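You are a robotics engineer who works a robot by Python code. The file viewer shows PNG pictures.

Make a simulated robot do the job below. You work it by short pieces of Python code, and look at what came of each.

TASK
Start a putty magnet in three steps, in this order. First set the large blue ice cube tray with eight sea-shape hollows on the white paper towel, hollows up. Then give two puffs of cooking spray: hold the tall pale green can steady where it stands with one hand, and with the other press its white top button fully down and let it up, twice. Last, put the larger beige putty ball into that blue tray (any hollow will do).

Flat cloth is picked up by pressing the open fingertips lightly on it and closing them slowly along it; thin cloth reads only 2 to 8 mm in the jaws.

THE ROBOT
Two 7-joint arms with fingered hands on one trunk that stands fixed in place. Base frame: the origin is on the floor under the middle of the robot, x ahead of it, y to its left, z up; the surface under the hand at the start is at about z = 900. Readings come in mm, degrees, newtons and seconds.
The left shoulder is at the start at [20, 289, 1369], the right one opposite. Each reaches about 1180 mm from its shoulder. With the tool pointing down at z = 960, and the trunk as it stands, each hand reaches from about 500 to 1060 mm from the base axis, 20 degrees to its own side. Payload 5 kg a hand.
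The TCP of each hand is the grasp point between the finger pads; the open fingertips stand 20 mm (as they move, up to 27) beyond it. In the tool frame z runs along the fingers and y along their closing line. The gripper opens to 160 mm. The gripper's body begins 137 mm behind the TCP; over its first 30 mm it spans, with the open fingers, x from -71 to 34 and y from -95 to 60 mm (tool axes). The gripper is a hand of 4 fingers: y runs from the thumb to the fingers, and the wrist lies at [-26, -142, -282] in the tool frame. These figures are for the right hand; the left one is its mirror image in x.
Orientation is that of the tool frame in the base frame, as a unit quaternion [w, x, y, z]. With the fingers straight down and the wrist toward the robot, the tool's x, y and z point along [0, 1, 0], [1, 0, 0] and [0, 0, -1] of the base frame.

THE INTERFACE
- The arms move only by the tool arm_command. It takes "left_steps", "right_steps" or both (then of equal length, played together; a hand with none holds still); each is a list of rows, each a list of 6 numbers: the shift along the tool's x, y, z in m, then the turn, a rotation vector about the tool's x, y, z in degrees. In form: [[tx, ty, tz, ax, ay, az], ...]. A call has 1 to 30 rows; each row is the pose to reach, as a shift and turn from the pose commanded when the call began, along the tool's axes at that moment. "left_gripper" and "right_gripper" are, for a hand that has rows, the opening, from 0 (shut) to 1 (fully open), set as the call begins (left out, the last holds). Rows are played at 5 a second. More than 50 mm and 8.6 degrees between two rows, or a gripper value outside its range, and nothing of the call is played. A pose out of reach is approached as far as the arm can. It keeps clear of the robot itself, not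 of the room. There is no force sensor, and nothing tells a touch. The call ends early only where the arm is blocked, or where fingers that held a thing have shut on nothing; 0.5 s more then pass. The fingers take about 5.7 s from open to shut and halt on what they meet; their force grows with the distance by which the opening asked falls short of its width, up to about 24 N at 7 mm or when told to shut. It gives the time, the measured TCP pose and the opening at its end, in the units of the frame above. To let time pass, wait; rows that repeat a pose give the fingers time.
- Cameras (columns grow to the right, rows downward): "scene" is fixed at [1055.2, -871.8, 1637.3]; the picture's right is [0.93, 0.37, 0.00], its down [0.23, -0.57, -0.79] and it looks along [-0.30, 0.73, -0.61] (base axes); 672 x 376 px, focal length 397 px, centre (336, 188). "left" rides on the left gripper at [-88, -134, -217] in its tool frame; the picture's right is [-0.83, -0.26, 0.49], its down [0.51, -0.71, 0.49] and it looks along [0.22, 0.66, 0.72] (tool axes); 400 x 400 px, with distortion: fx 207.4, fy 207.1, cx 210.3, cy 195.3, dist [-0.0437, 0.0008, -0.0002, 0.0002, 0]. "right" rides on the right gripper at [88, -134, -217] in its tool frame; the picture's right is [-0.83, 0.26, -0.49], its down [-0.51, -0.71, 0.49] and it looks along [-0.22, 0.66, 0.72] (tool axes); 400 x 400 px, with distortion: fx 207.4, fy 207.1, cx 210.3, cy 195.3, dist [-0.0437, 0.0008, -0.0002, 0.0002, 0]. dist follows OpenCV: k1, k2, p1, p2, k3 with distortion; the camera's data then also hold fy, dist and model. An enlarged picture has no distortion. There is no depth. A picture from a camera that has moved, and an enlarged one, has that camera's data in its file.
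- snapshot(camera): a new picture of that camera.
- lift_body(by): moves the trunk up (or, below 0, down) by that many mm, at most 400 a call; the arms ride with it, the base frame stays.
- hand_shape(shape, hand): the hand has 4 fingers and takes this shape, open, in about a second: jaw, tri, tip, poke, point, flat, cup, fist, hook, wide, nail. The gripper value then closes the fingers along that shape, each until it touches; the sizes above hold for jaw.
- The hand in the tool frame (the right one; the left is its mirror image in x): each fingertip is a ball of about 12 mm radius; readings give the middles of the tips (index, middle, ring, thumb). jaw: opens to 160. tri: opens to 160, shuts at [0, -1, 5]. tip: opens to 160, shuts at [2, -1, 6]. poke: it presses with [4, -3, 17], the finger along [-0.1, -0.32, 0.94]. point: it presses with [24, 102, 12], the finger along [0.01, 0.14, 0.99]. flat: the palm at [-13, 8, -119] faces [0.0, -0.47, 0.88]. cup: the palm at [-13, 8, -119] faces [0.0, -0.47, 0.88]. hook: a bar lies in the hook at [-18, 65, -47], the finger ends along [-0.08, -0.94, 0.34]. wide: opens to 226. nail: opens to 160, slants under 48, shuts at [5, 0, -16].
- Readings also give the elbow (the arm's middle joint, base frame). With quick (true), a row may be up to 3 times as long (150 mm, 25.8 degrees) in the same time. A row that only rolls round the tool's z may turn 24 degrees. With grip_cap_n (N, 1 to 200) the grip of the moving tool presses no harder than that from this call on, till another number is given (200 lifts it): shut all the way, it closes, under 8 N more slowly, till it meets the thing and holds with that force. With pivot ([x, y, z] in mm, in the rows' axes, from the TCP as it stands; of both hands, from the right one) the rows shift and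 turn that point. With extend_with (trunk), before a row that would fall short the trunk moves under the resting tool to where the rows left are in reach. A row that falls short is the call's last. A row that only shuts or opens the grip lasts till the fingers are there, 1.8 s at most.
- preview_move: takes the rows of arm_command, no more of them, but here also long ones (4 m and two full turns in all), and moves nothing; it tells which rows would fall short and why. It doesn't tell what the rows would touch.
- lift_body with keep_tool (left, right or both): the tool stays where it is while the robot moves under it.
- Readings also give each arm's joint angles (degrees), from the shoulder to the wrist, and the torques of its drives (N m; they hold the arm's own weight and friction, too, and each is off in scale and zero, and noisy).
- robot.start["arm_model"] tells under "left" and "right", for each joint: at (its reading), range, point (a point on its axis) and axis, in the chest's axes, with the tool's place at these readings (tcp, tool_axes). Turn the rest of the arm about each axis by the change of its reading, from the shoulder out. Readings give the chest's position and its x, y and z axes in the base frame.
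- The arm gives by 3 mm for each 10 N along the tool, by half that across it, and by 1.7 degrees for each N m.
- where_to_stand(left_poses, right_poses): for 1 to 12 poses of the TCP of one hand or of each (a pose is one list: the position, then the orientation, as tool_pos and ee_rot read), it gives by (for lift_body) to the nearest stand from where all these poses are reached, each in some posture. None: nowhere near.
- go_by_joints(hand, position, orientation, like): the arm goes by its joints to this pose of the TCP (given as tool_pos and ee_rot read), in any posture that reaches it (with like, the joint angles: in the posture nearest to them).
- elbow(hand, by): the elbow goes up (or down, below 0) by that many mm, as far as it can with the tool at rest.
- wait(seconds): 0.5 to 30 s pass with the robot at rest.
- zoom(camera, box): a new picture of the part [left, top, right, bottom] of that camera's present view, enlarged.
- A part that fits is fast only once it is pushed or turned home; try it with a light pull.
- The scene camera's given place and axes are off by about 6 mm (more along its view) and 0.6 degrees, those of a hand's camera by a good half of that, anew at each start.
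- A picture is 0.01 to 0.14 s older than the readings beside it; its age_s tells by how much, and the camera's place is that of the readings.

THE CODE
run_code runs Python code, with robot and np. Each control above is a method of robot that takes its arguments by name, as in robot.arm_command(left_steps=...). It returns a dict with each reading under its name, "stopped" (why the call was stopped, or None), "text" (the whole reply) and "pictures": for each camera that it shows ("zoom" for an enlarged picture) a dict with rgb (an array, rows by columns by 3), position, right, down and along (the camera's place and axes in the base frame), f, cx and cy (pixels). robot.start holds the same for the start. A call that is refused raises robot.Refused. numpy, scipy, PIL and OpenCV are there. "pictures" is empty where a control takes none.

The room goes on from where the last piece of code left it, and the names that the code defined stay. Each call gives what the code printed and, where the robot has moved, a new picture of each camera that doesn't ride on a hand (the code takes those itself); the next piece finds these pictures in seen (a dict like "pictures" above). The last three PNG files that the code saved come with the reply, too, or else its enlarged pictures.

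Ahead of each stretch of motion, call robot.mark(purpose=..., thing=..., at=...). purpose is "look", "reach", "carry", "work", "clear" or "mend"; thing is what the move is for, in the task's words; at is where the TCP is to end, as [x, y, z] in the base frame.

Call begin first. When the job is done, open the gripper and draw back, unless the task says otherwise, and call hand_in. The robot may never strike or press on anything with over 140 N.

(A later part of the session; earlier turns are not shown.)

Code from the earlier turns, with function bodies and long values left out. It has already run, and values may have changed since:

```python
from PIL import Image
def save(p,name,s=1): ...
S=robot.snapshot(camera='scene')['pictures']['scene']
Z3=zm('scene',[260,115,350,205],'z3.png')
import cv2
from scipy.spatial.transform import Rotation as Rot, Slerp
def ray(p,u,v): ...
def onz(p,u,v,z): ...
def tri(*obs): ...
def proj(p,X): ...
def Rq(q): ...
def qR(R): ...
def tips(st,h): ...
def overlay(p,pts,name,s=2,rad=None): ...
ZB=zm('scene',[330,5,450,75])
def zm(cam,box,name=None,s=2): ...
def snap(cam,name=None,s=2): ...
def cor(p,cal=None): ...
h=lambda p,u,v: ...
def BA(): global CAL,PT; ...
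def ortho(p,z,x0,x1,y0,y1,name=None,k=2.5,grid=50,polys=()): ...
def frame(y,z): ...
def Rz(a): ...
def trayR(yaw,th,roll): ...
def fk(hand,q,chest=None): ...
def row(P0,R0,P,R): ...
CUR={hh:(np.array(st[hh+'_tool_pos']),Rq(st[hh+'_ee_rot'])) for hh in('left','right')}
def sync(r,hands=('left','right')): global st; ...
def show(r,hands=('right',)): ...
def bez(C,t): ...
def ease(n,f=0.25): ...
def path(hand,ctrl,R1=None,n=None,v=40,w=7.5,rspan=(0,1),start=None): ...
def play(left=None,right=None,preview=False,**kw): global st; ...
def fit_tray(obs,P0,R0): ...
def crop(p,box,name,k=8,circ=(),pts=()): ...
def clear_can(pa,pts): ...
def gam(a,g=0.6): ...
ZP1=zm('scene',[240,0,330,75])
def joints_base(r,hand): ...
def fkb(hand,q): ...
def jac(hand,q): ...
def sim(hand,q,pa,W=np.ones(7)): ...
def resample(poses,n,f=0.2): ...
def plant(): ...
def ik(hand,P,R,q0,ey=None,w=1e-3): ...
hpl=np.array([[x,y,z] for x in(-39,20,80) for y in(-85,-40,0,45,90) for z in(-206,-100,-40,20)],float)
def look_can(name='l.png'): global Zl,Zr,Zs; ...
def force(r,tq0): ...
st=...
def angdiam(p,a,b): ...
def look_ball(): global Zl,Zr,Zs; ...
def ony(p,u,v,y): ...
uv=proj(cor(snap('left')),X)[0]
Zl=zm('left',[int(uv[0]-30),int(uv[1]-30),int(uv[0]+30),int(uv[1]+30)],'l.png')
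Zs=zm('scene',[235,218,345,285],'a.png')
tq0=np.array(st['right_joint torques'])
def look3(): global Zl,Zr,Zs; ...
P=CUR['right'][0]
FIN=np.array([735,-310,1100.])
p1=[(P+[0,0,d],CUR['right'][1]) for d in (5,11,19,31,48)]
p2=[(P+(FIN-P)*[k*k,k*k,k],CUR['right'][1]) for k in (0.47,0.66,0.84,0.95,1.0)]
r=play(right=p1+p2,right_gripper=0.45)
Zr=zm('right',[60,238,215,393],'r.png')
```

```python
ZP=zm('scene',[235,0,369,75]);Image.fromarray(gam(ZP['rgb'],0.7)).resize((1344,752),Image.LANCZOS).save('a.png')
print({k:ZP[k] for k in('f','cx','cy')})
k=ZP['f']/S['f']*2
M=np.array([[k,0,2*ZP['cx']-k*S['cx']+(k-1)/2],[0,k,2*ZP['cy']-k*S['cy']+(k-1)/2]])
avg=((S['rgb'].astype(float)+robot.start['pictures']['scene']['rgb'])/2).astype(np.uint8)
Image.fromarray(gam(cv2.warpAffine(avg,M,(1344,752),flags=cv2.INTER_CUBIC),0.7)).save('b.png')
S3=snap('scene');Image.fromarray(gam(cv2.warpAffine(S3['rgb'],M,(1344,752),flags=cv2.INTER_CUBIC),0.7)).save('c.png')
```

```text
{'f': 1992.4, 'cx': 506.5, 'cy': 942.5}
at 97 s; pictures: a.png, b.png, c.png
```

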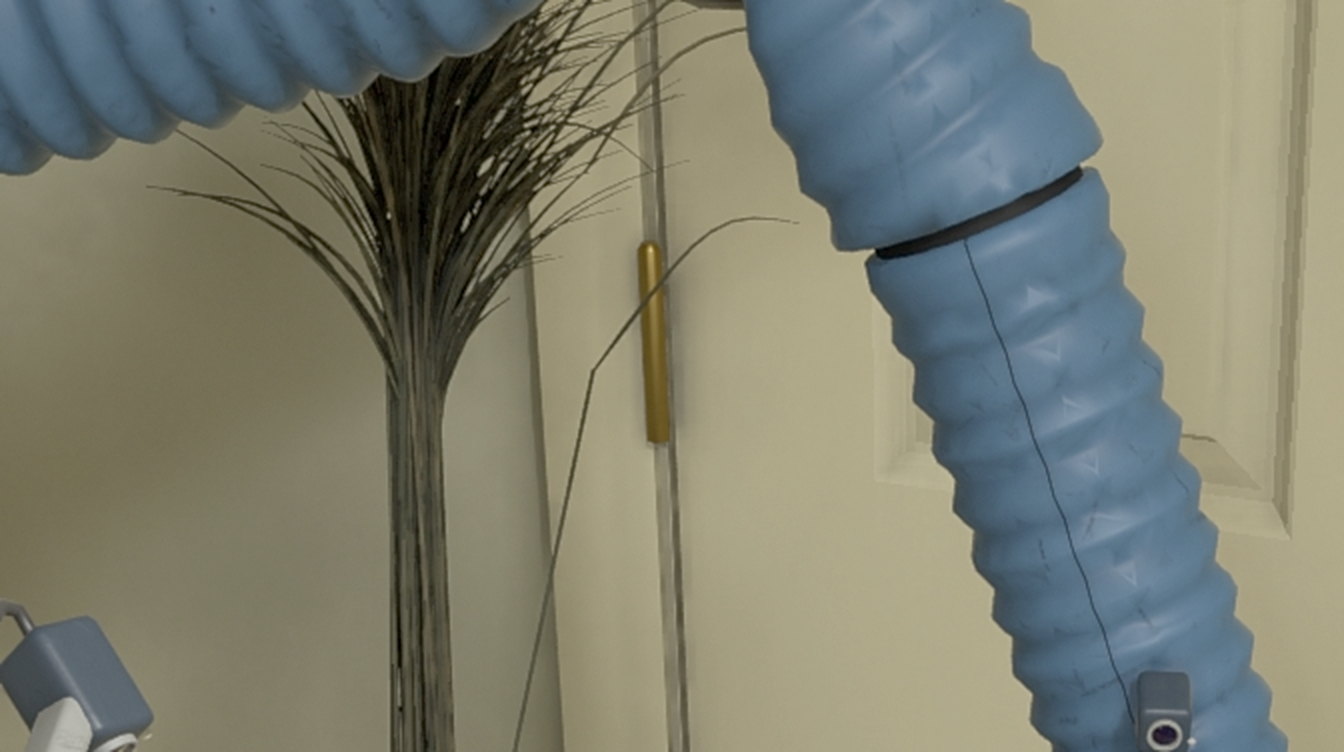

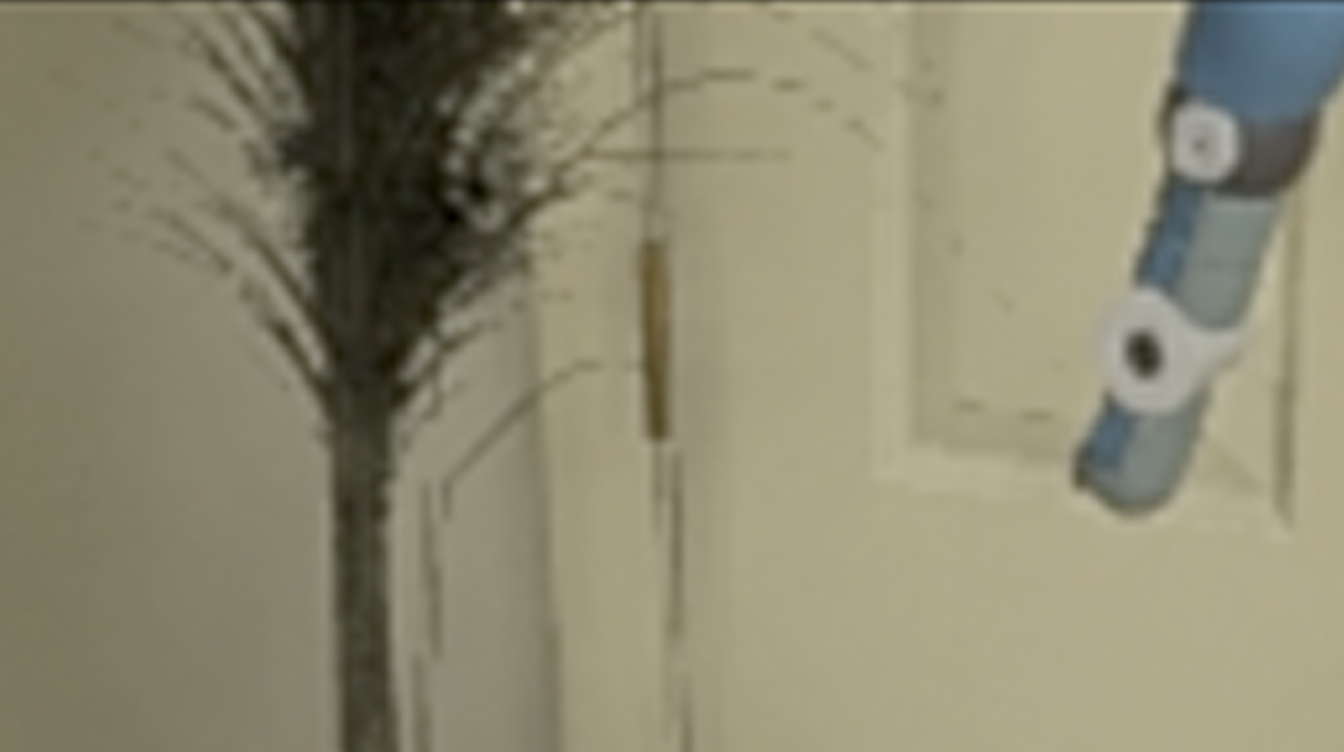

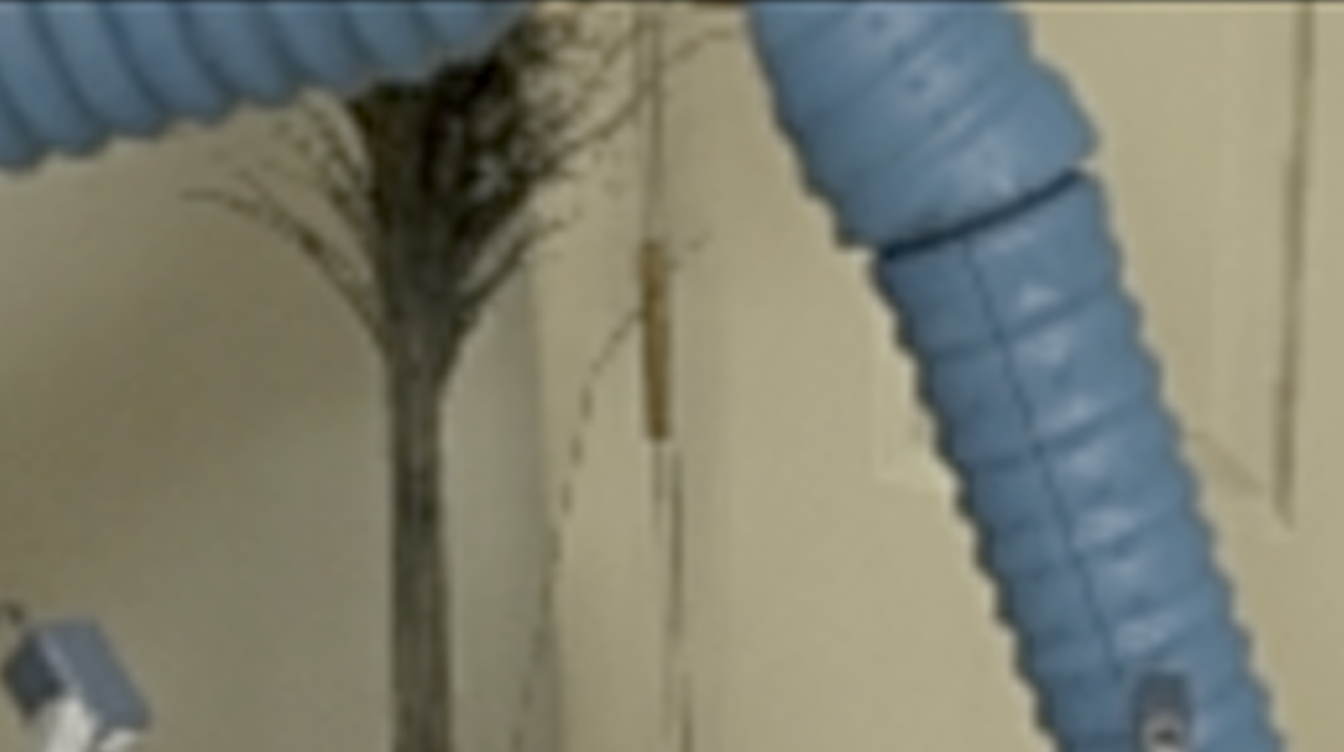

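```python
ZV=Z3
def circ_center(p,pts,z):
    X=np.array([onz(cor(p),u,v,z) for u,v in pts])[:,:2]
    A=np.c_[2*X,np.ones(len(X))];s_=np.linalg.lstsq(A,(X**2).sum(1),rcond=None)[0];return s_[:2],np.sqrt(s_[2]+s_[:2]@s_[:2])
ZN=dict(S);sc=3.76;ZN.update(f=S['f']*sc,cx=(S['cx']-(310-336/sc))*sc,cy=(S['cy']-100)*sc)
for zr in (560,580,600,620):
    c0=onz(cor(Z3),100+223/2,167/2,zr);c1=onz(cor(ZN),436/2,259/2,zr)
    w=np.linalg.norm(onz(cor(Z3),100+145/2,171/2,zr)-onz(cor(Z3),100+301/2,163/2,zr))
    print(zr,c0,c1,'rim dia',round(w))
    for nm,a,b in (('bend',(447,487),(593,372)),('apex',(600,363),(755,218)),('neck',(362,430),(416,395))):
        best=[]
        for z in np.arange(850,1250,0.5):
            A=(onz(cor(ZP),a[0]/2,a[1]/2,z)-c0)[:2];Bq=(onz(cor(ZP),b[0]/2,b[1]/2,z)-c1)[:2]
            best.append((abs(np.linalg.norm(A)-np.linalg.norm(Bq)),z,np.linalg.norm(A),np.degrees(np.arctan2(A[1],A[0])),np.degrees(np.arctan2(Bq[1],Bq[0]))))
        e=min(best);print('   ',nm,np.round(e,1),'turn',round(e[4]-e[3]))
for uv_ in ((20,300),(150,305)): print(onz(cor(Z3),*uv_,0))
print(onz(cor(ZN),0,583/2,0),onz(cor(ZN),333/2,668/2,0))
```

```text
560 [ 63.7 720.  560. ] [ 77.6 732.  560. ] rim dia 98
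    bend [   0.6 1048.5  121.   -30.3   51.3] turn 82
    apex [   0.1 1113.   198.7  -20.1   44.9] turn 65
    neck [   1.  1049.5   36.   -18.3   58.4] turn 77
580 [ 82.2 690.4 580. ] [ 95.8 702.2 580. ] rim dia 96
    bend [   0.2 1059.5  119.1  -30.4   51.1] turn 82
    apex [   0.5 1122.5  194.6  -20.    45. ] turn 65
    neck [   0.5 1060.    34.5  -17.1   60.1] turn 77
600 [100.6 660.9 600. ] [114.  672.4 600. ] rim dia 95
    bend [   0.3 1070.5  117.1  -30.5   51. ] turn 81
    apex [   0.7 1132.5  191.7  -20.2   44.7] turn 65
    neck [   0.1 1071.    34.1  -17.6   59.5] turn 77
620 [119.1 631.3 620. ] [132.2 642.6 620. ] rim dia 93
    bend [   0.8 1081.5  115.2  -30.6   50.8] turn 81
    apex [   0.  1142.   187.5  -20.1   44.9] turn 65
    neck [   0.6 1082.    33.8  -18.1   58.8] turn 77
[-400.6  826.1    0. ]
[-201.4  894.8    0. ]
[-516.5  891.7    0. ] [-169.5  898.4    0. ]
at 97 s; pictures: none, as the robot has not moved
```

```python
VC=np.array([96,702,745.])
def e_(a): return np.array([np.cos(np.radians(a)),np.sin(np.radians(a)),0])
def RV(psi): return frame(e_(psi+90),e_(psi))
def swing(P0,psi0,P1,psi1,n):
    wl=np.array([26,-142,-282.]);W0=P0+RV(psi0).apply(wl);W1=P1+RV(psi1).apply(wl);out=[]
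    for s_ in ease(n):
        R=RV(psi0+(psi1-psi0)*s_);W=W0+(W1-W0)*[s_,s_,s_**1.5];out.append((W-R.apply(wl),R))
    return out
for psi in (135,120):
    PV=VC-170*e_(psi)
    pa=swing(CUR['left'][0],250,PV,psi,24)
    pb=path('left',[VC],n=5,start=pa[-1]);pc=path('left',[VC],RV(psi-75),n=14,start=pb[-1]);pd=path('left',[VC-130*e_(psi-75)],n=5,start=pc[-1])
    al=pa+pb+pc+pd;o=sim('left',st['left_joint angles'],al);print('psi',psi)
    for i in (0,4,8,12,16,20,23,28,35,42,47):
        q,e=o[i];print(i,'tcp',al[i][0],'q',q,'elbow',e,'wrist',fkb('left',q)[2][5])
    print(max(np.linalg.norm(b[0]-a[0]) for a,b in zip(pa,pa[1:])))
    play(left=pa,preview=True)
```

```text
psi 135
0 tcp [ 666.    95.8 1029.9] q [110.8  12.2  -1.7  87.6  93.  -85.7 -67.5] elbow [ 440.4  387.4 1370.5] wrist [ 631.4  409.8 1003.6]
4 tcp [ 582.8  104.2 1018.8] q [110.1  11.3  -4.1  88.8  82.2 -92.8 -69.3] elbow [ 442.9  381.8 1366. ] wrist [618.5 418.1 992.5]
8 tcp [428.2 164.9 975.2] q [ 105.6    9.2   -8.5   89.    59.7 -103.4  -78.8] elbow [ 453.4  368.2 1333.1] wrist [593.3 434.2 948.8]
12 tcp [302.5 278.9 912. ] q [  97.9    7.1  -12.7   86.1   35.1 -106.2  -92.7] elbow [ 462.9  354.7 1274.8] wrist [567.6 450.6 885.7]
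16 tcp [228.7 426.5 834.5] q [  87.5    5.2  -16.9   79.7   12.8 -101.3 -104.9] elbow [ 462.2  342.3 1195.1] wrist [542.  466.9 808.2]
20 tcp [213.8 553.3 762.6] q [  77.1    3.8  -21.1   70.9   -1.9  -94.4 -111.4] elbow [ 446.4  333.7 1116.6] wrist [521.1 480.1 736.3]
23 tcp [216.2 581.8 745. ] q [  74.4    3.6  -22.2   68.3   -4.8  -92.8 -112.5] elbow [ 440.   332.6 1097. ] wrist [516.3 483.2 718.6]
28 tcp [ 96. 702. 745.] q [  71.5   12.5  -26.7   76.    -9.5  -78.1 -117.5] elbow [ 420.5  403.1 1080.5] wrist [396.1 603.4 718.6]
35 tcp [ 96. 702. 745.] q [  64.8  -13.2  -34.   100.1  -23.3  -47.  -100. ] elbow [ 405.5  208.1 1035.1] wrist [274.  441.1 718.7]
42 tcp [ 96. 702. 745.] q [ 30.1 -37.7 -60.2 111.7 -38.5 -26.7 -64.8] elbow [191.   41.2 917.8] wrist [ 78.4 386.6 718.7]
47 tcp [ 31.  589.4 745. ] q [ 29.7 -48.7 -51.1 113.6 -30.7 -36.  -62.9] elbow [157.  -27.3 964.1] wrist [ 13.4 274.  718.7]
45.83159860246312
24 rows: every row is in reach
left fingertips at the last pose, as now bent (base frame): [[164.0, 538.0, 756.0], [164.0, 538.0, 726.0], [167.0, 533.0, 697.0], [262.0, 635.0, 745.0]]
psi 120
0 tcp [ 665.3   95.3 1029.9] q [110.8  12.2  -1.7  87.7  93.  -85.7 -67.6] elbow [ 440.4  387.1 1370.7] wrist [ 631.1  409.3 1003.6]
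4 tcp [ 565.1   93.7 1018.8] q [110.6  10.4  -3.8  90.8  81.3 -92.9 -70.8] elbow [ 443.1  374.9 1370.2] wrist [610.3 406.4 992.5]
8 tcp [381.7 146.6 975.2] q [ 106.8    6.3   -7.8   94.4   56.8 -101.4  -82.9] elbow [ 454.8  345.2 1343. ] wrist [569.7 400.5 948.8]
12 tcp [241. 263. 912.] q [ 99.3   1.7 -11.6  94.9  31.1 -99.6 -97.2] elbow [ 466.1  311.8 1286.8] wrist [528.2 394.4 885.6]
16 tcp [171.8 411.9 834.5] q [  88.9   -3.5  -16.3   91.8    9.3  -89.8 -106.4] elbow [ 465.9  274.1 1205.9] wrist [486.8 388.2 808.2]
20 tcp [173.6 530.2 762.6] q [  78.3   -7.9  -21.7   85.9   -5.   -80.  -108.7] elbow [ 448.4  242.4 1125.9] wrist [453.1 383.  736.3]
23 tcp [181.  554.8 745. ] q [  75.5   -8.9  -23.3   84.1   -8.1  -77.8 -108.7] elbow [ 441.5  235.7 1106.3] wrist [445.3 381.8 718.7]
28 tcp [ 96. 702. 745.] q [  70.7    2.   -29.8   86.8  -13.6  -64.9 -113.3] elbow [ 430.8  324.  1071.6] wrist [360.3 529.1 718.6]
35 tcp [ 96. 702. 745.] q [ 54.7 -25.1 -42.  106.5 -27.1 -36.2 -89.7] elbow [343.2 122.7 987.4] wrist [200.5 403.9 718.7]
42 tcp [ 96. 702. 745.] q [  7.7 -40.1 -77.5 111.6 -43.6 -25.8 -48.9] elbow [ 61.   28.7 887. ] wrist [ -2.6 401.9 718.7]
47 tcp [  4.1 610.1 745. ] q [  3.6 -48.9 -70.1 111.5 -36.3 -36.7 -47.3] elbow [ 27.6 -24.7 930.2] wrist [-94.5 310.  718.7]
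50.482542214145624
24 rows: every row is in reach
left fingertips at the last pose, as now bent (base frame): [[119.0, 526.0, 756.0], [119.0, 526.0, 726.0], [121.0, 520.0, 697.0], [239.0, 594.0, 745.0]]
at 97 s; pictures: scene
```

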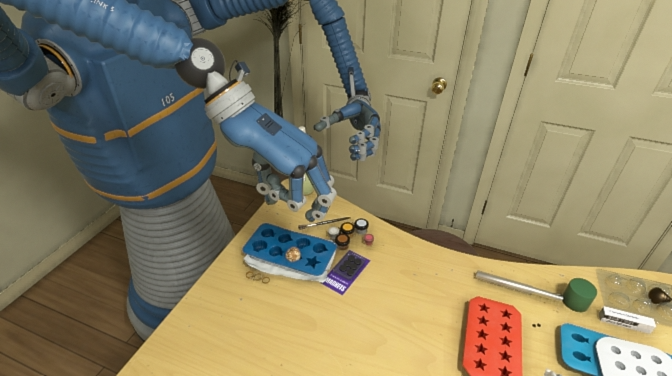

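```python
psi=155
PV=VC-185*e_(psi)+[0,0,15]
pa=swing(CUR['left'][0],250,PV,psi,24)
pb=path('left',[VC],n=5,start=pa[-1]);pc=path('left',[VC],RV(psi-72),n=14,start=pb[-1]);pd=path('left',[VC-90*e_(psi-72),VC-120*e_(psi-72)+[120,0,0]],n=5,start=pc[-1])
al=pa+pb+pc+pd;o=sim('left',st['left_joint angles'],al)
for i in (0,4,8,12,16,20,23,28,32,35,38,42,47):
    q,e=o[i];print(i,'tcp',al[i][0],'q',q,'elbow',e,'wrist',fkb('left',q)[2][5])
print('clear of can',clear_can(pa,hpl))
o_,d_=ray(cor(S),440,86);print('knob',o_+d_*(830-o_[1])/d_[1])
pr=path('right',[[660,-470,1110]],n=8);print(sim('right',st['right_joint angles'],pr)[-1])
play(left=pa,right=pr,preview=True)
print(proj(cor(S),[p for p,_ in pa[::4]]))
```

```text
0 tcp [ 666.8   96.6 1029.9] q [110.8  12.2  -1.8  87.5  93.1 -85.7 -67.4] elbow [ 440.4  387.7 1370.4] wrist [ 631.7  410.5 1003.6]
4 tcp [ 602.8  120.4 1019.4] q [109.7  12.6  -4.5  86.8  83.2 -92.8 -67.8] elbow [ 441.8  392.  1361.7] wrist [625.8 435.5 993.1]
8 tcp [481.6 197.7 978. ] q [ 104.3   13.3   -9.5   82.7   63.4 -105.3  -73.9] elbow [ 448.6  400.1 1321.9] wrist [614.4 484.3 951.7]
12 tcp [375.6 314.7 918.2] q [  95.8   14.3  -13.7   74.9   41.7 -113.5  -85.8] elbow [ 452.1  410.4 1257.4] wrist [602.7 534.2 891.9]
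16 tcp [300.1 461.  844.8] q [  84.    16.1  -17.    62.2   20.1 -116.4 -100.2] elbow [ 440.8  425.  1170.3] wrist [591.  584.  818.5]
20 tcp [267.3 592.7 776.7] q [  70.8   18.2  -19.5   45.     5.5 -117.  -111.8] elbow [ 406.9  441.6 1078.5] wrist [581.6 624.5 750.3]
23 tcp [263.7 623.8 760. ] q [  66.8   18.9  -20.1   39.1    2.8 -117.6 -114.5] elbow [ 392.2  447.4 1052.8] wrist [579.4 633.8 733.6]
28 tcp [ 96. 702. 745.] q [  67.9   24.7  -23.4   59.4   -1.6  -96.1 -120.9] elbow [ 378.7  490.5 1067.2] wrist [411.7 712.  718.6]
32 tcp [ 96. 702. 745.] q [  71.1   15.2  -26.1   72.6   -7.8  -82.  -118.6] elbow [ 413.8  423.5 1079.4] wrist [402.8 626.9 718.6]
35 tcp [ 96. 702. 745.] q [  71.     2.1  -29.    87.5  -15.3  -64.2 -111.9] elbow [ 431.6  324.1 1073.6] wrist [357.3 524.5 718.6]
38 tcp [ 96. 702. 745.] q [  65.3  -12.4  -33.7   99.5  -22.9  -47.8 -100.7] elbow [ 408.1  213.9 1037.7] wrist [278.9 444.4 718.7]
42 tcp [ 96. 702. 745.] q [ 55.7 -24.  -40.7 106.3 -28.7 -36.9 -88.7] elbow [349.8 129.5 991.3] wrist [203.1 404.8 718.7]
47 tcp [201.4 582.9 745. ] q [ 67.4 -31.2 -32.4 100.6 -23.2 -54.7 -96.1] elbow [ 370.3   75.6 1070.3] wrist [308.4 285.7 718.7]
clear of can 77.04061962936704
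knob [854.9 830.  923.8]
(array([162.1,  48.8,  10.4, 108.6, -77.4, -35.8,  36.9]), array([ 144.4, -618.2, 1524.2]))
24 rows: left hand would fall short: row 19, 20, 21, 22, 23, 24 (row 19: joint 6 at its end (1 is at the shoulder); short by 22.0 mm and 2.0 degrees; the last pose is in reach with the trunk moved by -100.0 mm; with extend_with the robot looks for a place from which the rows are in reach)
left fingertips at the last pose, as now bent (base frame): [[229.0, 565.0, 771.0], [229.0, 565.0, 741.0], [234.0, 561.0, 712.0], [289.0, 689.0, 760.0]]
right fingertips at the last pose, as now bent (base frame): [[705.0, -456.0, 1103.0], [706.0, -486.0, 1103.0], [646.0, -516.0, 1196.0], [607.0, -471.0, 1104.0]]
[[336.9 135. ]
 [320.6 130.3]
 [297.4 123.7]
 [287.  118.6]
 [288.5 115.8]
 [296.5 115.5]]
at 97 s; pictures: scene
```

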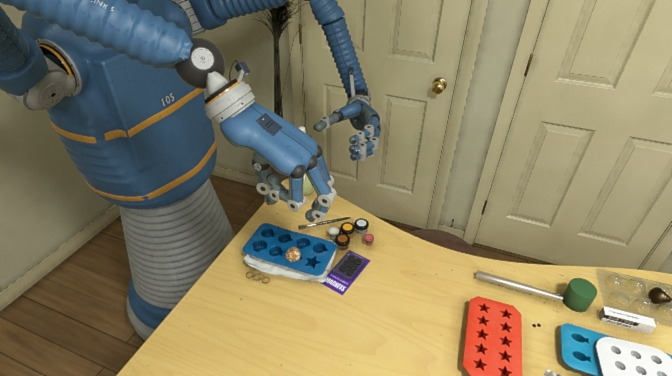

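```python
PV=VC-165*e_(148)+[0,0,25]
pa=swing(CUR['left'][0],250,PV,141,24)
o=sim('left',st['left_joint angles'],pa);print(np.array([q for q,_ in o]).min(0),np.array([e for _,e in o]).max(0))
pr=path('right',[[690,-470,1090]],n=8)
pv=play(left=pa,right=pr,preview=True)
if 'every row is in reach' in pv['text']:
    robot.mark(purpose='mend',thing='dry grass in the floor vase, turned by my arm',at=list(VC))
    r=play(left=pa,right=pr,left_gripper=0.85)
    LV=snap('left','l.png');ZV1=zm('scene',[180,60,380,200],'a.png')
```

```text
[  75.5    9.9  -21.9   62.4   -5.5 -109.5 -114.6] [ 459.6  387.5 1370.5]
24 rows: every row is in reach
left fingertips at the last pose, as now bent (base frame): [[188.0, 565.0, 781.0], [188.0, 565.0, 751.0], [192.0, 561.0, 722.0], [276.0, 672.0, 770.0]]
right fingertips at the last pose, as now bent (base frame): [[735.0, -456.0, 1084.0], [736.0, -486.0, 1083.0], [676.0, -516.0, 1176.0], [637.0, -471.0, 1084.0]]
t 103.3 stopped None chest [6.9, -3.2, 1247.7]
left [236.1, 611.1, 777.4] [-0.195, 0.673, -0.272, -0.659] gap 136.0 err [ 0.2 -3.5  7.4] [-6.27, 1.01, 0.36]
  tips [[-10.5, 80.0, 6.4], [18.6, 80.5, 5.8], [48.8, 80.9, 1.1], [-0.1, -81.6, 5.1]] 
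  base [[181.4, 554.2, 795.2], [181.0, 550.2, 766.3], [183.9, 543.7, 736.6], [283.0, 677.6, 769.4]]
  q [79.0, 15.5, -12.5, 65.3, -14.4, -100.1, -114.6] elbow [437.0, 418.6, 1133.8] 
  tq [28.47, -2.92, -5.1, -16.3, -1.58, 5.92, 2.19]
right [687.1, -471.8, 1087.5] [-0.002, 0.71, 0.704, 0.002] gap 73.0 err [-2.9 -1.8 -2.5] [0.32, 0.0, -0.49]
  tips [[15.1, 47.4, 5.9], [-14.6, 48.3, 6.4], [-45.0, -11.3, -87.3], [0.5, -50.4, 5.3]] 
  base [[734.6, -457.1, 1081.7], [735.3, -486.8, 1081.0], [675.4, -517.2, 1174.5], [636.7, -470.8, 1082.2]]
  q [158.0, 47.1, 11.5, 106.6, -78.3, -33.4, 38.8] elbow [169.6, -608.7, 1524.1] 
  tq [32.62, -20.32, 28.63, -11.48, -0.33, 1.72, 0.33]
at 103 s; pictures: scene, l.png, a.png
```

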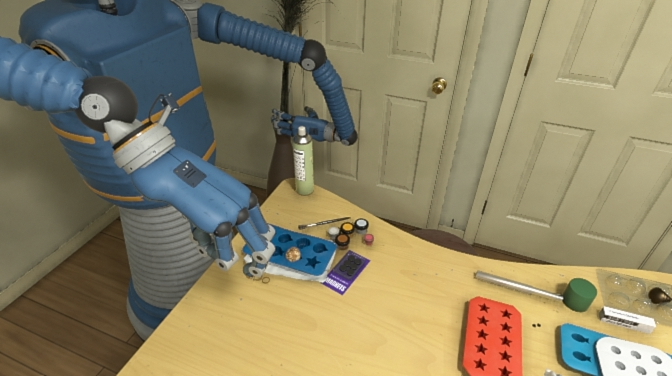

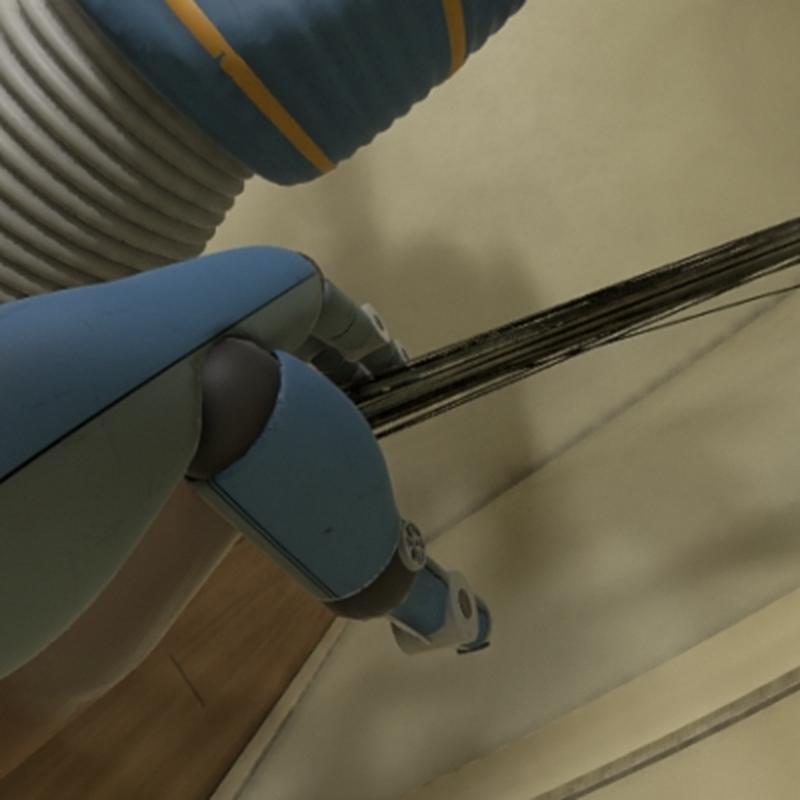

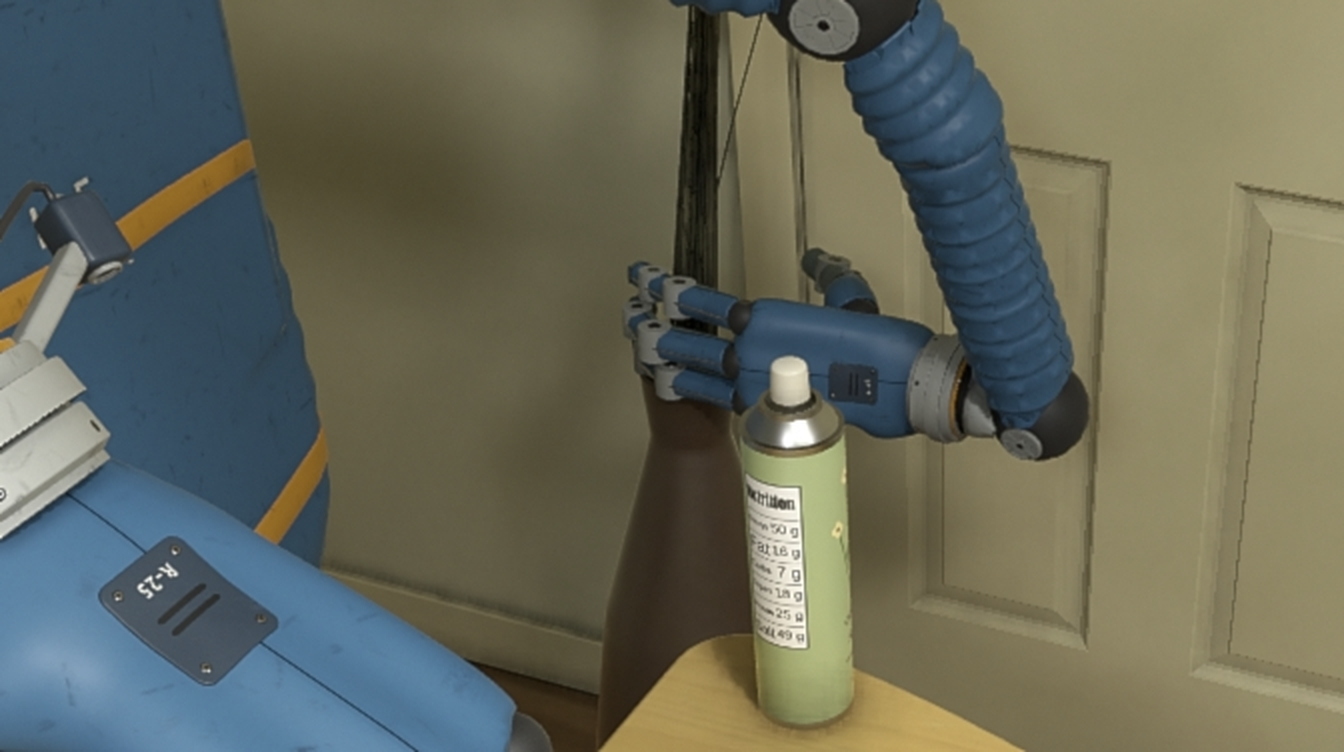

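```python
def plane(p,a,b):
    o,d1=ray(cor(p),a[0]/2,a[1]/2);_,d2=ray(cor(p),b[0]/2,b[1]/2);n=np.cross(d1,d2);n/=np.linalg.norm(n);return n,n@o
def line_at(pl1,pl2,z):
    return np.r_[np.linalg.solve(np.array([pl1[0][:2],pl2[0][:2]]),[pl1[1]-pl1[0][2]*z,pl2[1]-pl2[0][2]*z]),z]
A1=plane(ZV1,(704,20),(695,260));A2=plane(LV,(400,395),(790,245))
for z in (0,600,700,780,900,1000): print(z,line_at(A1,A2,z))
for zr in (660,680,700,720): print(zr,onz(cor(ZN),436/2,259/2,zr),onz(cor(Z3),100+223/2,167/2,zr))
print('neck now',[onz(cor(ZV1),692/2,432/2,z) for z in (620,640,660)])
print(tips(st,'left'))
P,R,J=jac('left',st['left_joint angles'])
zm('scene',[250,95,320,155],'a.png');zm('left',[150,130,270,250],'l.png')
```

```text
0 [246.8 323.3   0. ]
600 [227.6 502.9 600. ]
700 [224.4 532.9 700. ]
780 [221.9 556.8 780. ]
900 [218.  592.8 900. ]
1000 [ 214.8  622.7 1000. ]
660 [168.6 583.  660. ] [156.  572.2 660. ]
680 [186.8 553.3 680. ] [174.4 542.6 680. ]
700 [205.  523.5 700. ] [192.9 513.  700. ]
720 [223.2 493.7 720. ] [211.3 483.5 720. ]
neck now [array([183.3, 601.2, 620. ]), array([200.4, 572.3, 640. ]), array([217.6, 543.3, 660. ])]
[[181.4 554.2 795.2]
 [181.  550.2 766.3]
 [183.9 543.7 736.6]
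 [283.  677.6 769.4]]
at 103 s; pictures: a.png, l.png
```

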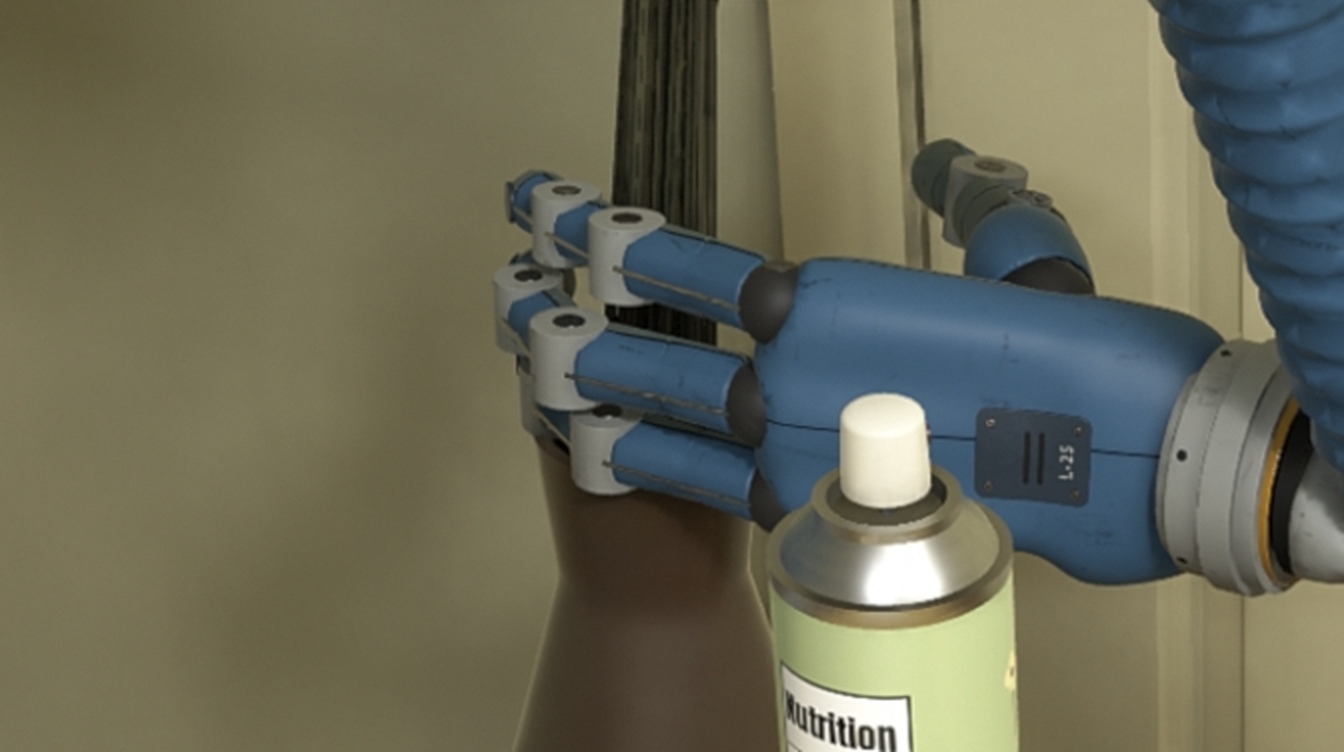

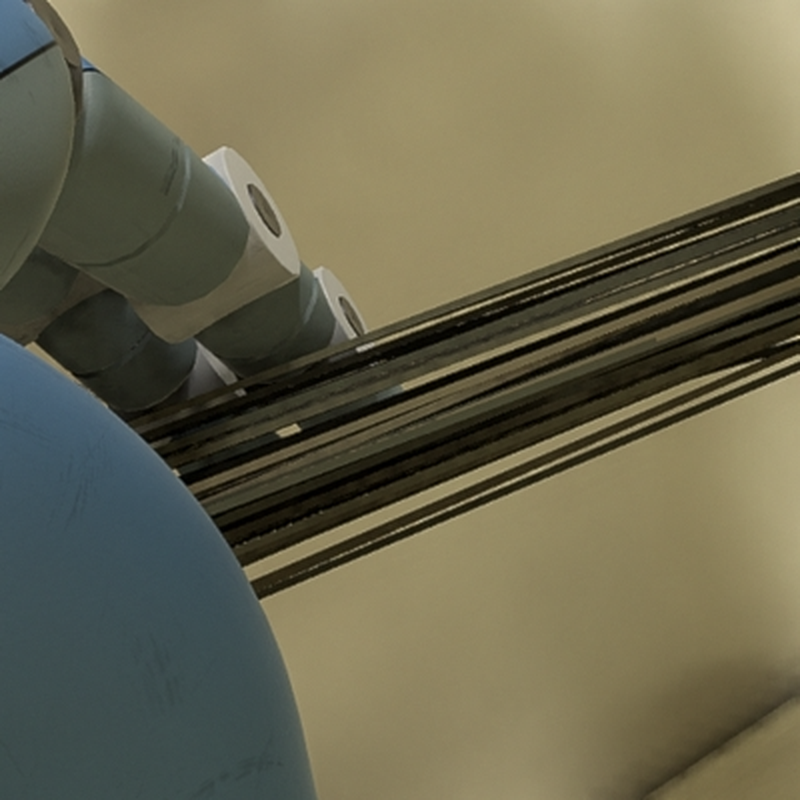

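```python
print('corner check',plane(LV,(430,540),(790,295))[0].round(3).tolist())
P=CUR['left'][0]
pa=path('left',[P+[0,-10,45],[238,555,830]],n=12)
print(sim('left',st['left_joint angles'],pa)[-1])
robot.mark(purpose='mend',thing='floor vase tilted by my left hand',at=[238,555,830])
pv=play(left=pa,preview=True)
if 'every row is in reach' in pv['text']:
    r=play(left=pa)
    LV=snap('left','l.png');ZV1=zm('scene',[180,60,380,200],'a.png');zm('scene',[235,0,369,75],'b.png')
```

```text
corner check [0.224, 0.975, -0.01]
(array([  87.2,   10. ,  -13.3,   76.9,  -11.1,  -97.3, -105.4]), array([ 456.4,  377.3, 1192.4]))
12 rows: every row is in reach
left fingertips at the last pose, as now bent (base frame): [[183.0, 497.0, 841.0], [183.0, 497.0, 811.0], [186.0, 493.0, 782.0], [286.0, 622.0, 830.0]]
t 106.8 stopped None chest [8.4, -0.3, 1248.6]
left [238.9, 556.1, 830.7] [0.236, -0.667, 0.234, 0.667] gap 136.0 err [0.9 1.1 0.7] [0.15, -0.05, 0.18]
  tips [[-10.5, 80.0, 6.4], [18.6, 80.5, 5.8], [48.8, 80.7, 0.1], [-0.1, -81.6, 5.1]] 
  base [[183.8, 497.8, 841.0], [183.9, 497.1, 811.9], [188.3, 493.4, 781.7], [286.1, 622.9, 831.0]]
  q [87.5, 10.1, -13.9, 78.0, -11.0, -96.2, -105.8] elbow [458.5, 374.5, 1198.6] 
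  tq [35.83, -4.8, -6.75, -4.14, -1.61, -6.34, -0.38]
at 107 s; pictures: scene, l.png, a.png, b.png
```

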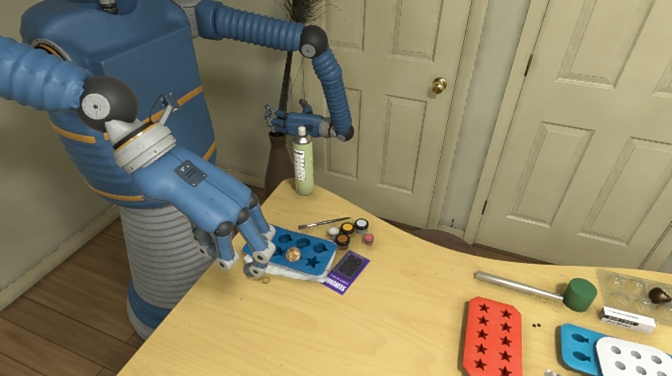

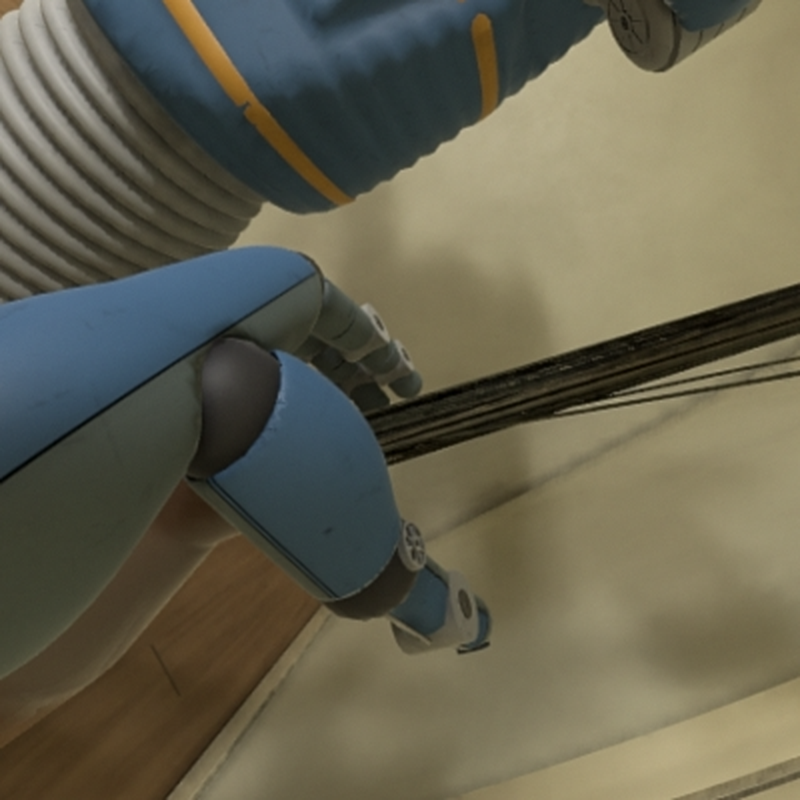

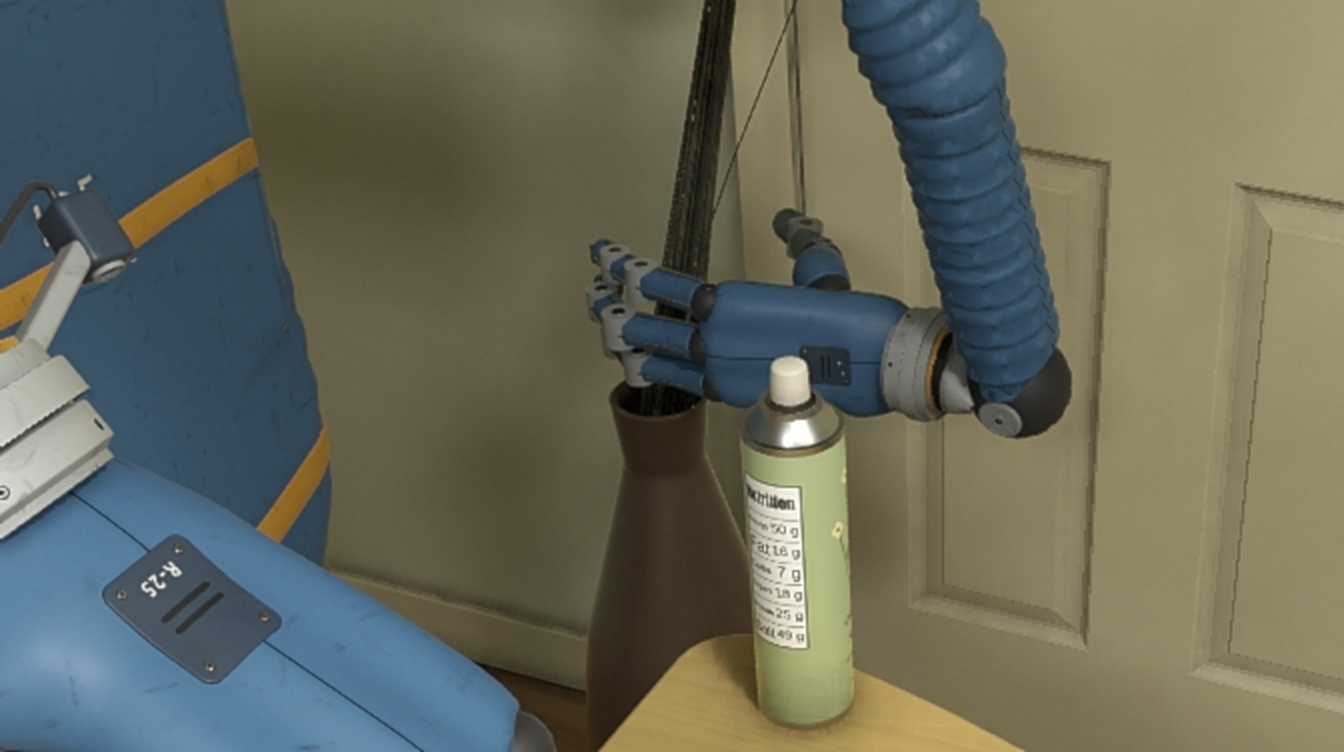

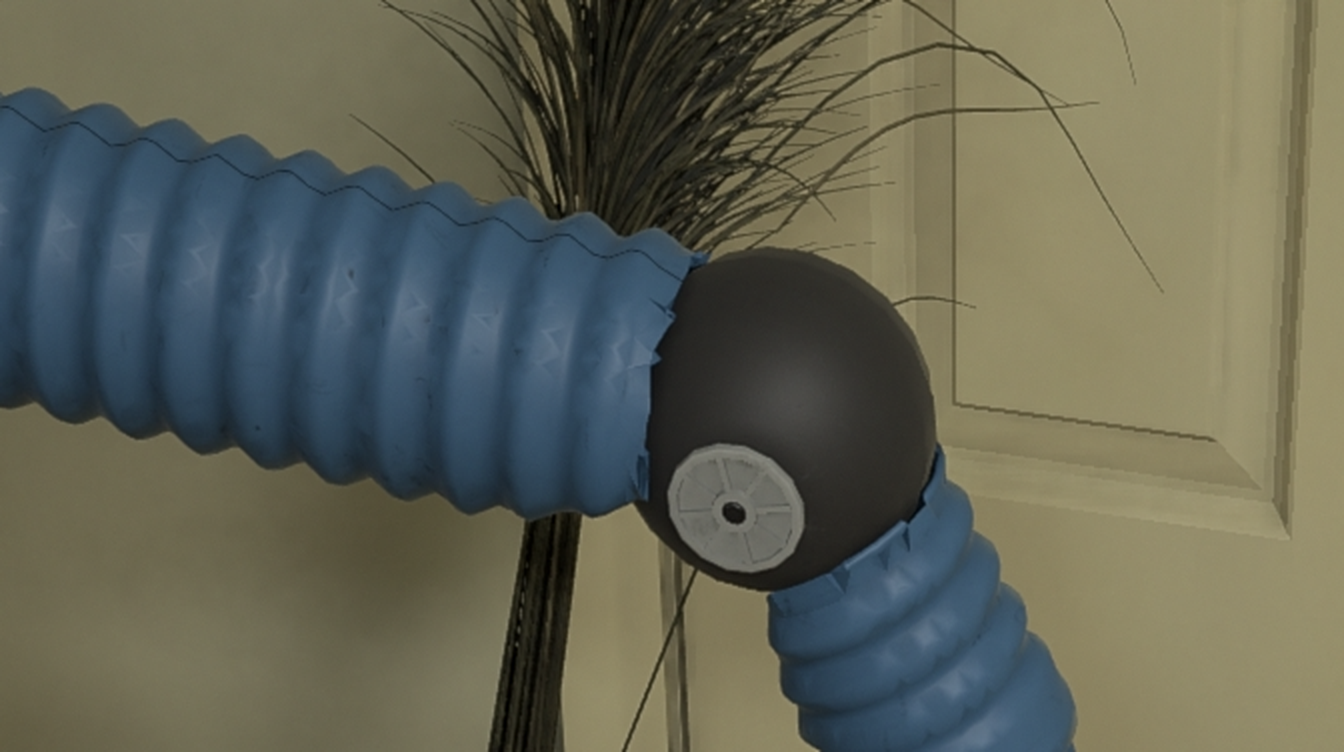

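```python
ZPn=zm('scene',[235,0,369,75])
A1=plane(ZV1,(719,10),(686,260));A2=plane(LV,(400,428),(790,310))
for z in (500,670,730,830,900,1000,1100): print(z,line_at(A1,A2,z))
for zr in (700,720,740): print(zr,onz(cor(ZV1),658/2,400/2,zr))
ZQ=zm('scene',[245,45,345,150],'a.png')
ZQ2=zm('left',[250,110,400,260]);Image.fromarray(gam(ZQ2['rgb'],0.7)).resize((800,800),Image.LANCZOS).save('l.png')
crop(ZB,(0,0,120,220),'b.png',4)
```

```text
500 [201.1 444.1 500. ]
670 [219.6 484.  670. ]
730 [226.1 498.  730. ]
830 [236.9 521.5 830. ]
900 [244.5 537.9 900. ]
1000 [ 255.4  561.3 1000. ]
1100 [ 266.2  584.7 1100. ]
700 [199.8 521.2 700. ]
720 [218.1 491.4 720. ]
740 [236.4 461.7 740. ]
at 107 s; pictures: a.png, l.png, b.png
```

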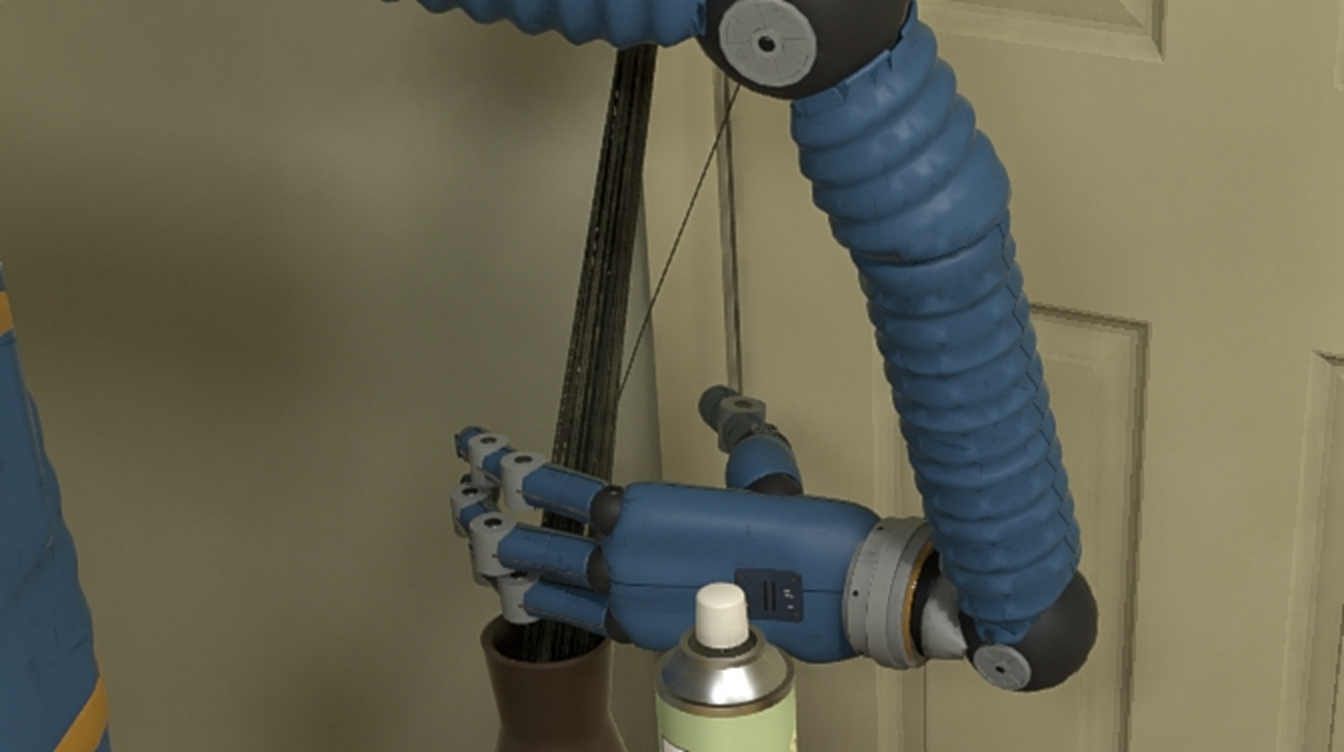

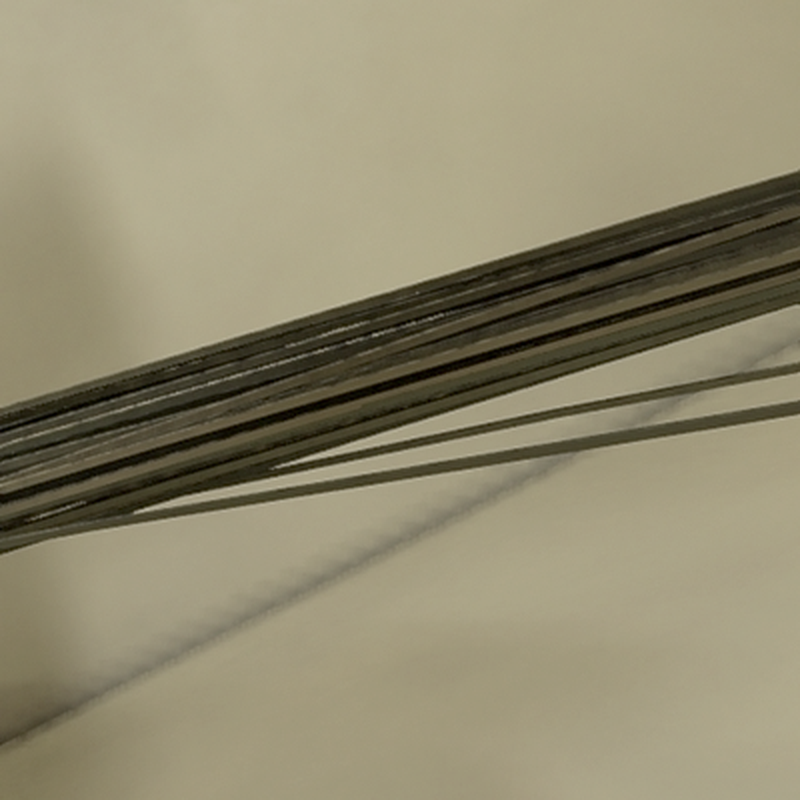

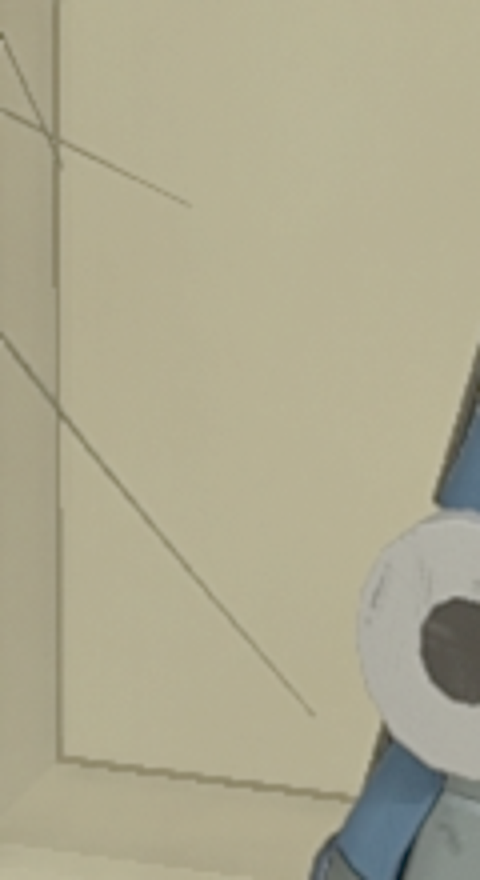

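```python
A1=plane(ZQ,(635,50),(584,460));A2=plane(LV,(400,428),(790,310))
B1=plane(ZQ,(738,88),(622,390));B2=plane(ZQ2,(140,515),(795,408));B3=plane(ZQ2,(280,470),(795,370))
ax=line_at(A1,A2,1100)-line_at(A1,A2,730);ax/=np.linalg.norm(ax);O=line_at(A1,A2,723);print(O,ax.round(3).tolist())
Rn=Rot.from_rotvec(np.cross([0,0,1],ax)/np.linalg.norm(np.cross([0,0,1],ax))*np.arccos(ax[2]))
for Bx in (B2,B3):
    for z in (730,850,950,1050,1100):
        L=Rn.inv().apply(line_at(B1,Bx,z)-O);print(z,L,'az',np.degrees(np.arctan2(L[1],L[0])).round(),'r',np.hypot(*L[:2]).round())
def toZP(p,u,v): return ((u-p['cx'])/p['f']*ZP['f']+ZP['cx'])*2,((v-p['cy'])/p['f']*ZP['f']+ZP['cy'])*2
print([toZP(ZB,u/4,v/4) for u,v in((314,715),(192,206),(62,168),(0,333))])
print('t47',[toZP(ZP1,u/2,v/2) for u,v in((700,315),(531,350),(302,146),(767,141))])
```

```text
[227.4 496.2 723. ] [0.096, 0.228, 0.969]
730 [-20.3  -1.4   4.9] az -176.0 r 20.0
850 [  8.3   8.2 133.8] az 45.0 r 12.0
950 [ 32.1  16.2 241.3] az 27.0 r 36.0
1050 [ 55.9  24.3 348.8] az 23.0 r 61.0
1100 [ 67.8  28.3 402.5] az 23.0 r 73.0
730 [-20.7  -0.3   5.1] az -179.0 r 21.0
850 [  8.9   6.3 133.4] az 35.0 r 11.0
950 [ 33.6  11.7 240.4] az 19.0 r 36.0
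1050 [ 58.3  17.2 347.3] az 16.0 r 61.0
1100 [ 70.7  19.9 400.8] az 16.0 r 73.0
[(1073.8537405724458, 383.7232866444933), (1016.9200262331943, 146.1883637045014), (956.252953576615, 128.4549116971939), (927.3194266173233, 205.45542699208295)]
t47 [(529.5999999999999, 315.0), (360.5999999999999, 350.0), (131.5999999999999, 146.0), (596.5999999999999, 141.0)]
at 107 s; pictures: none, as the robot has not moved
```

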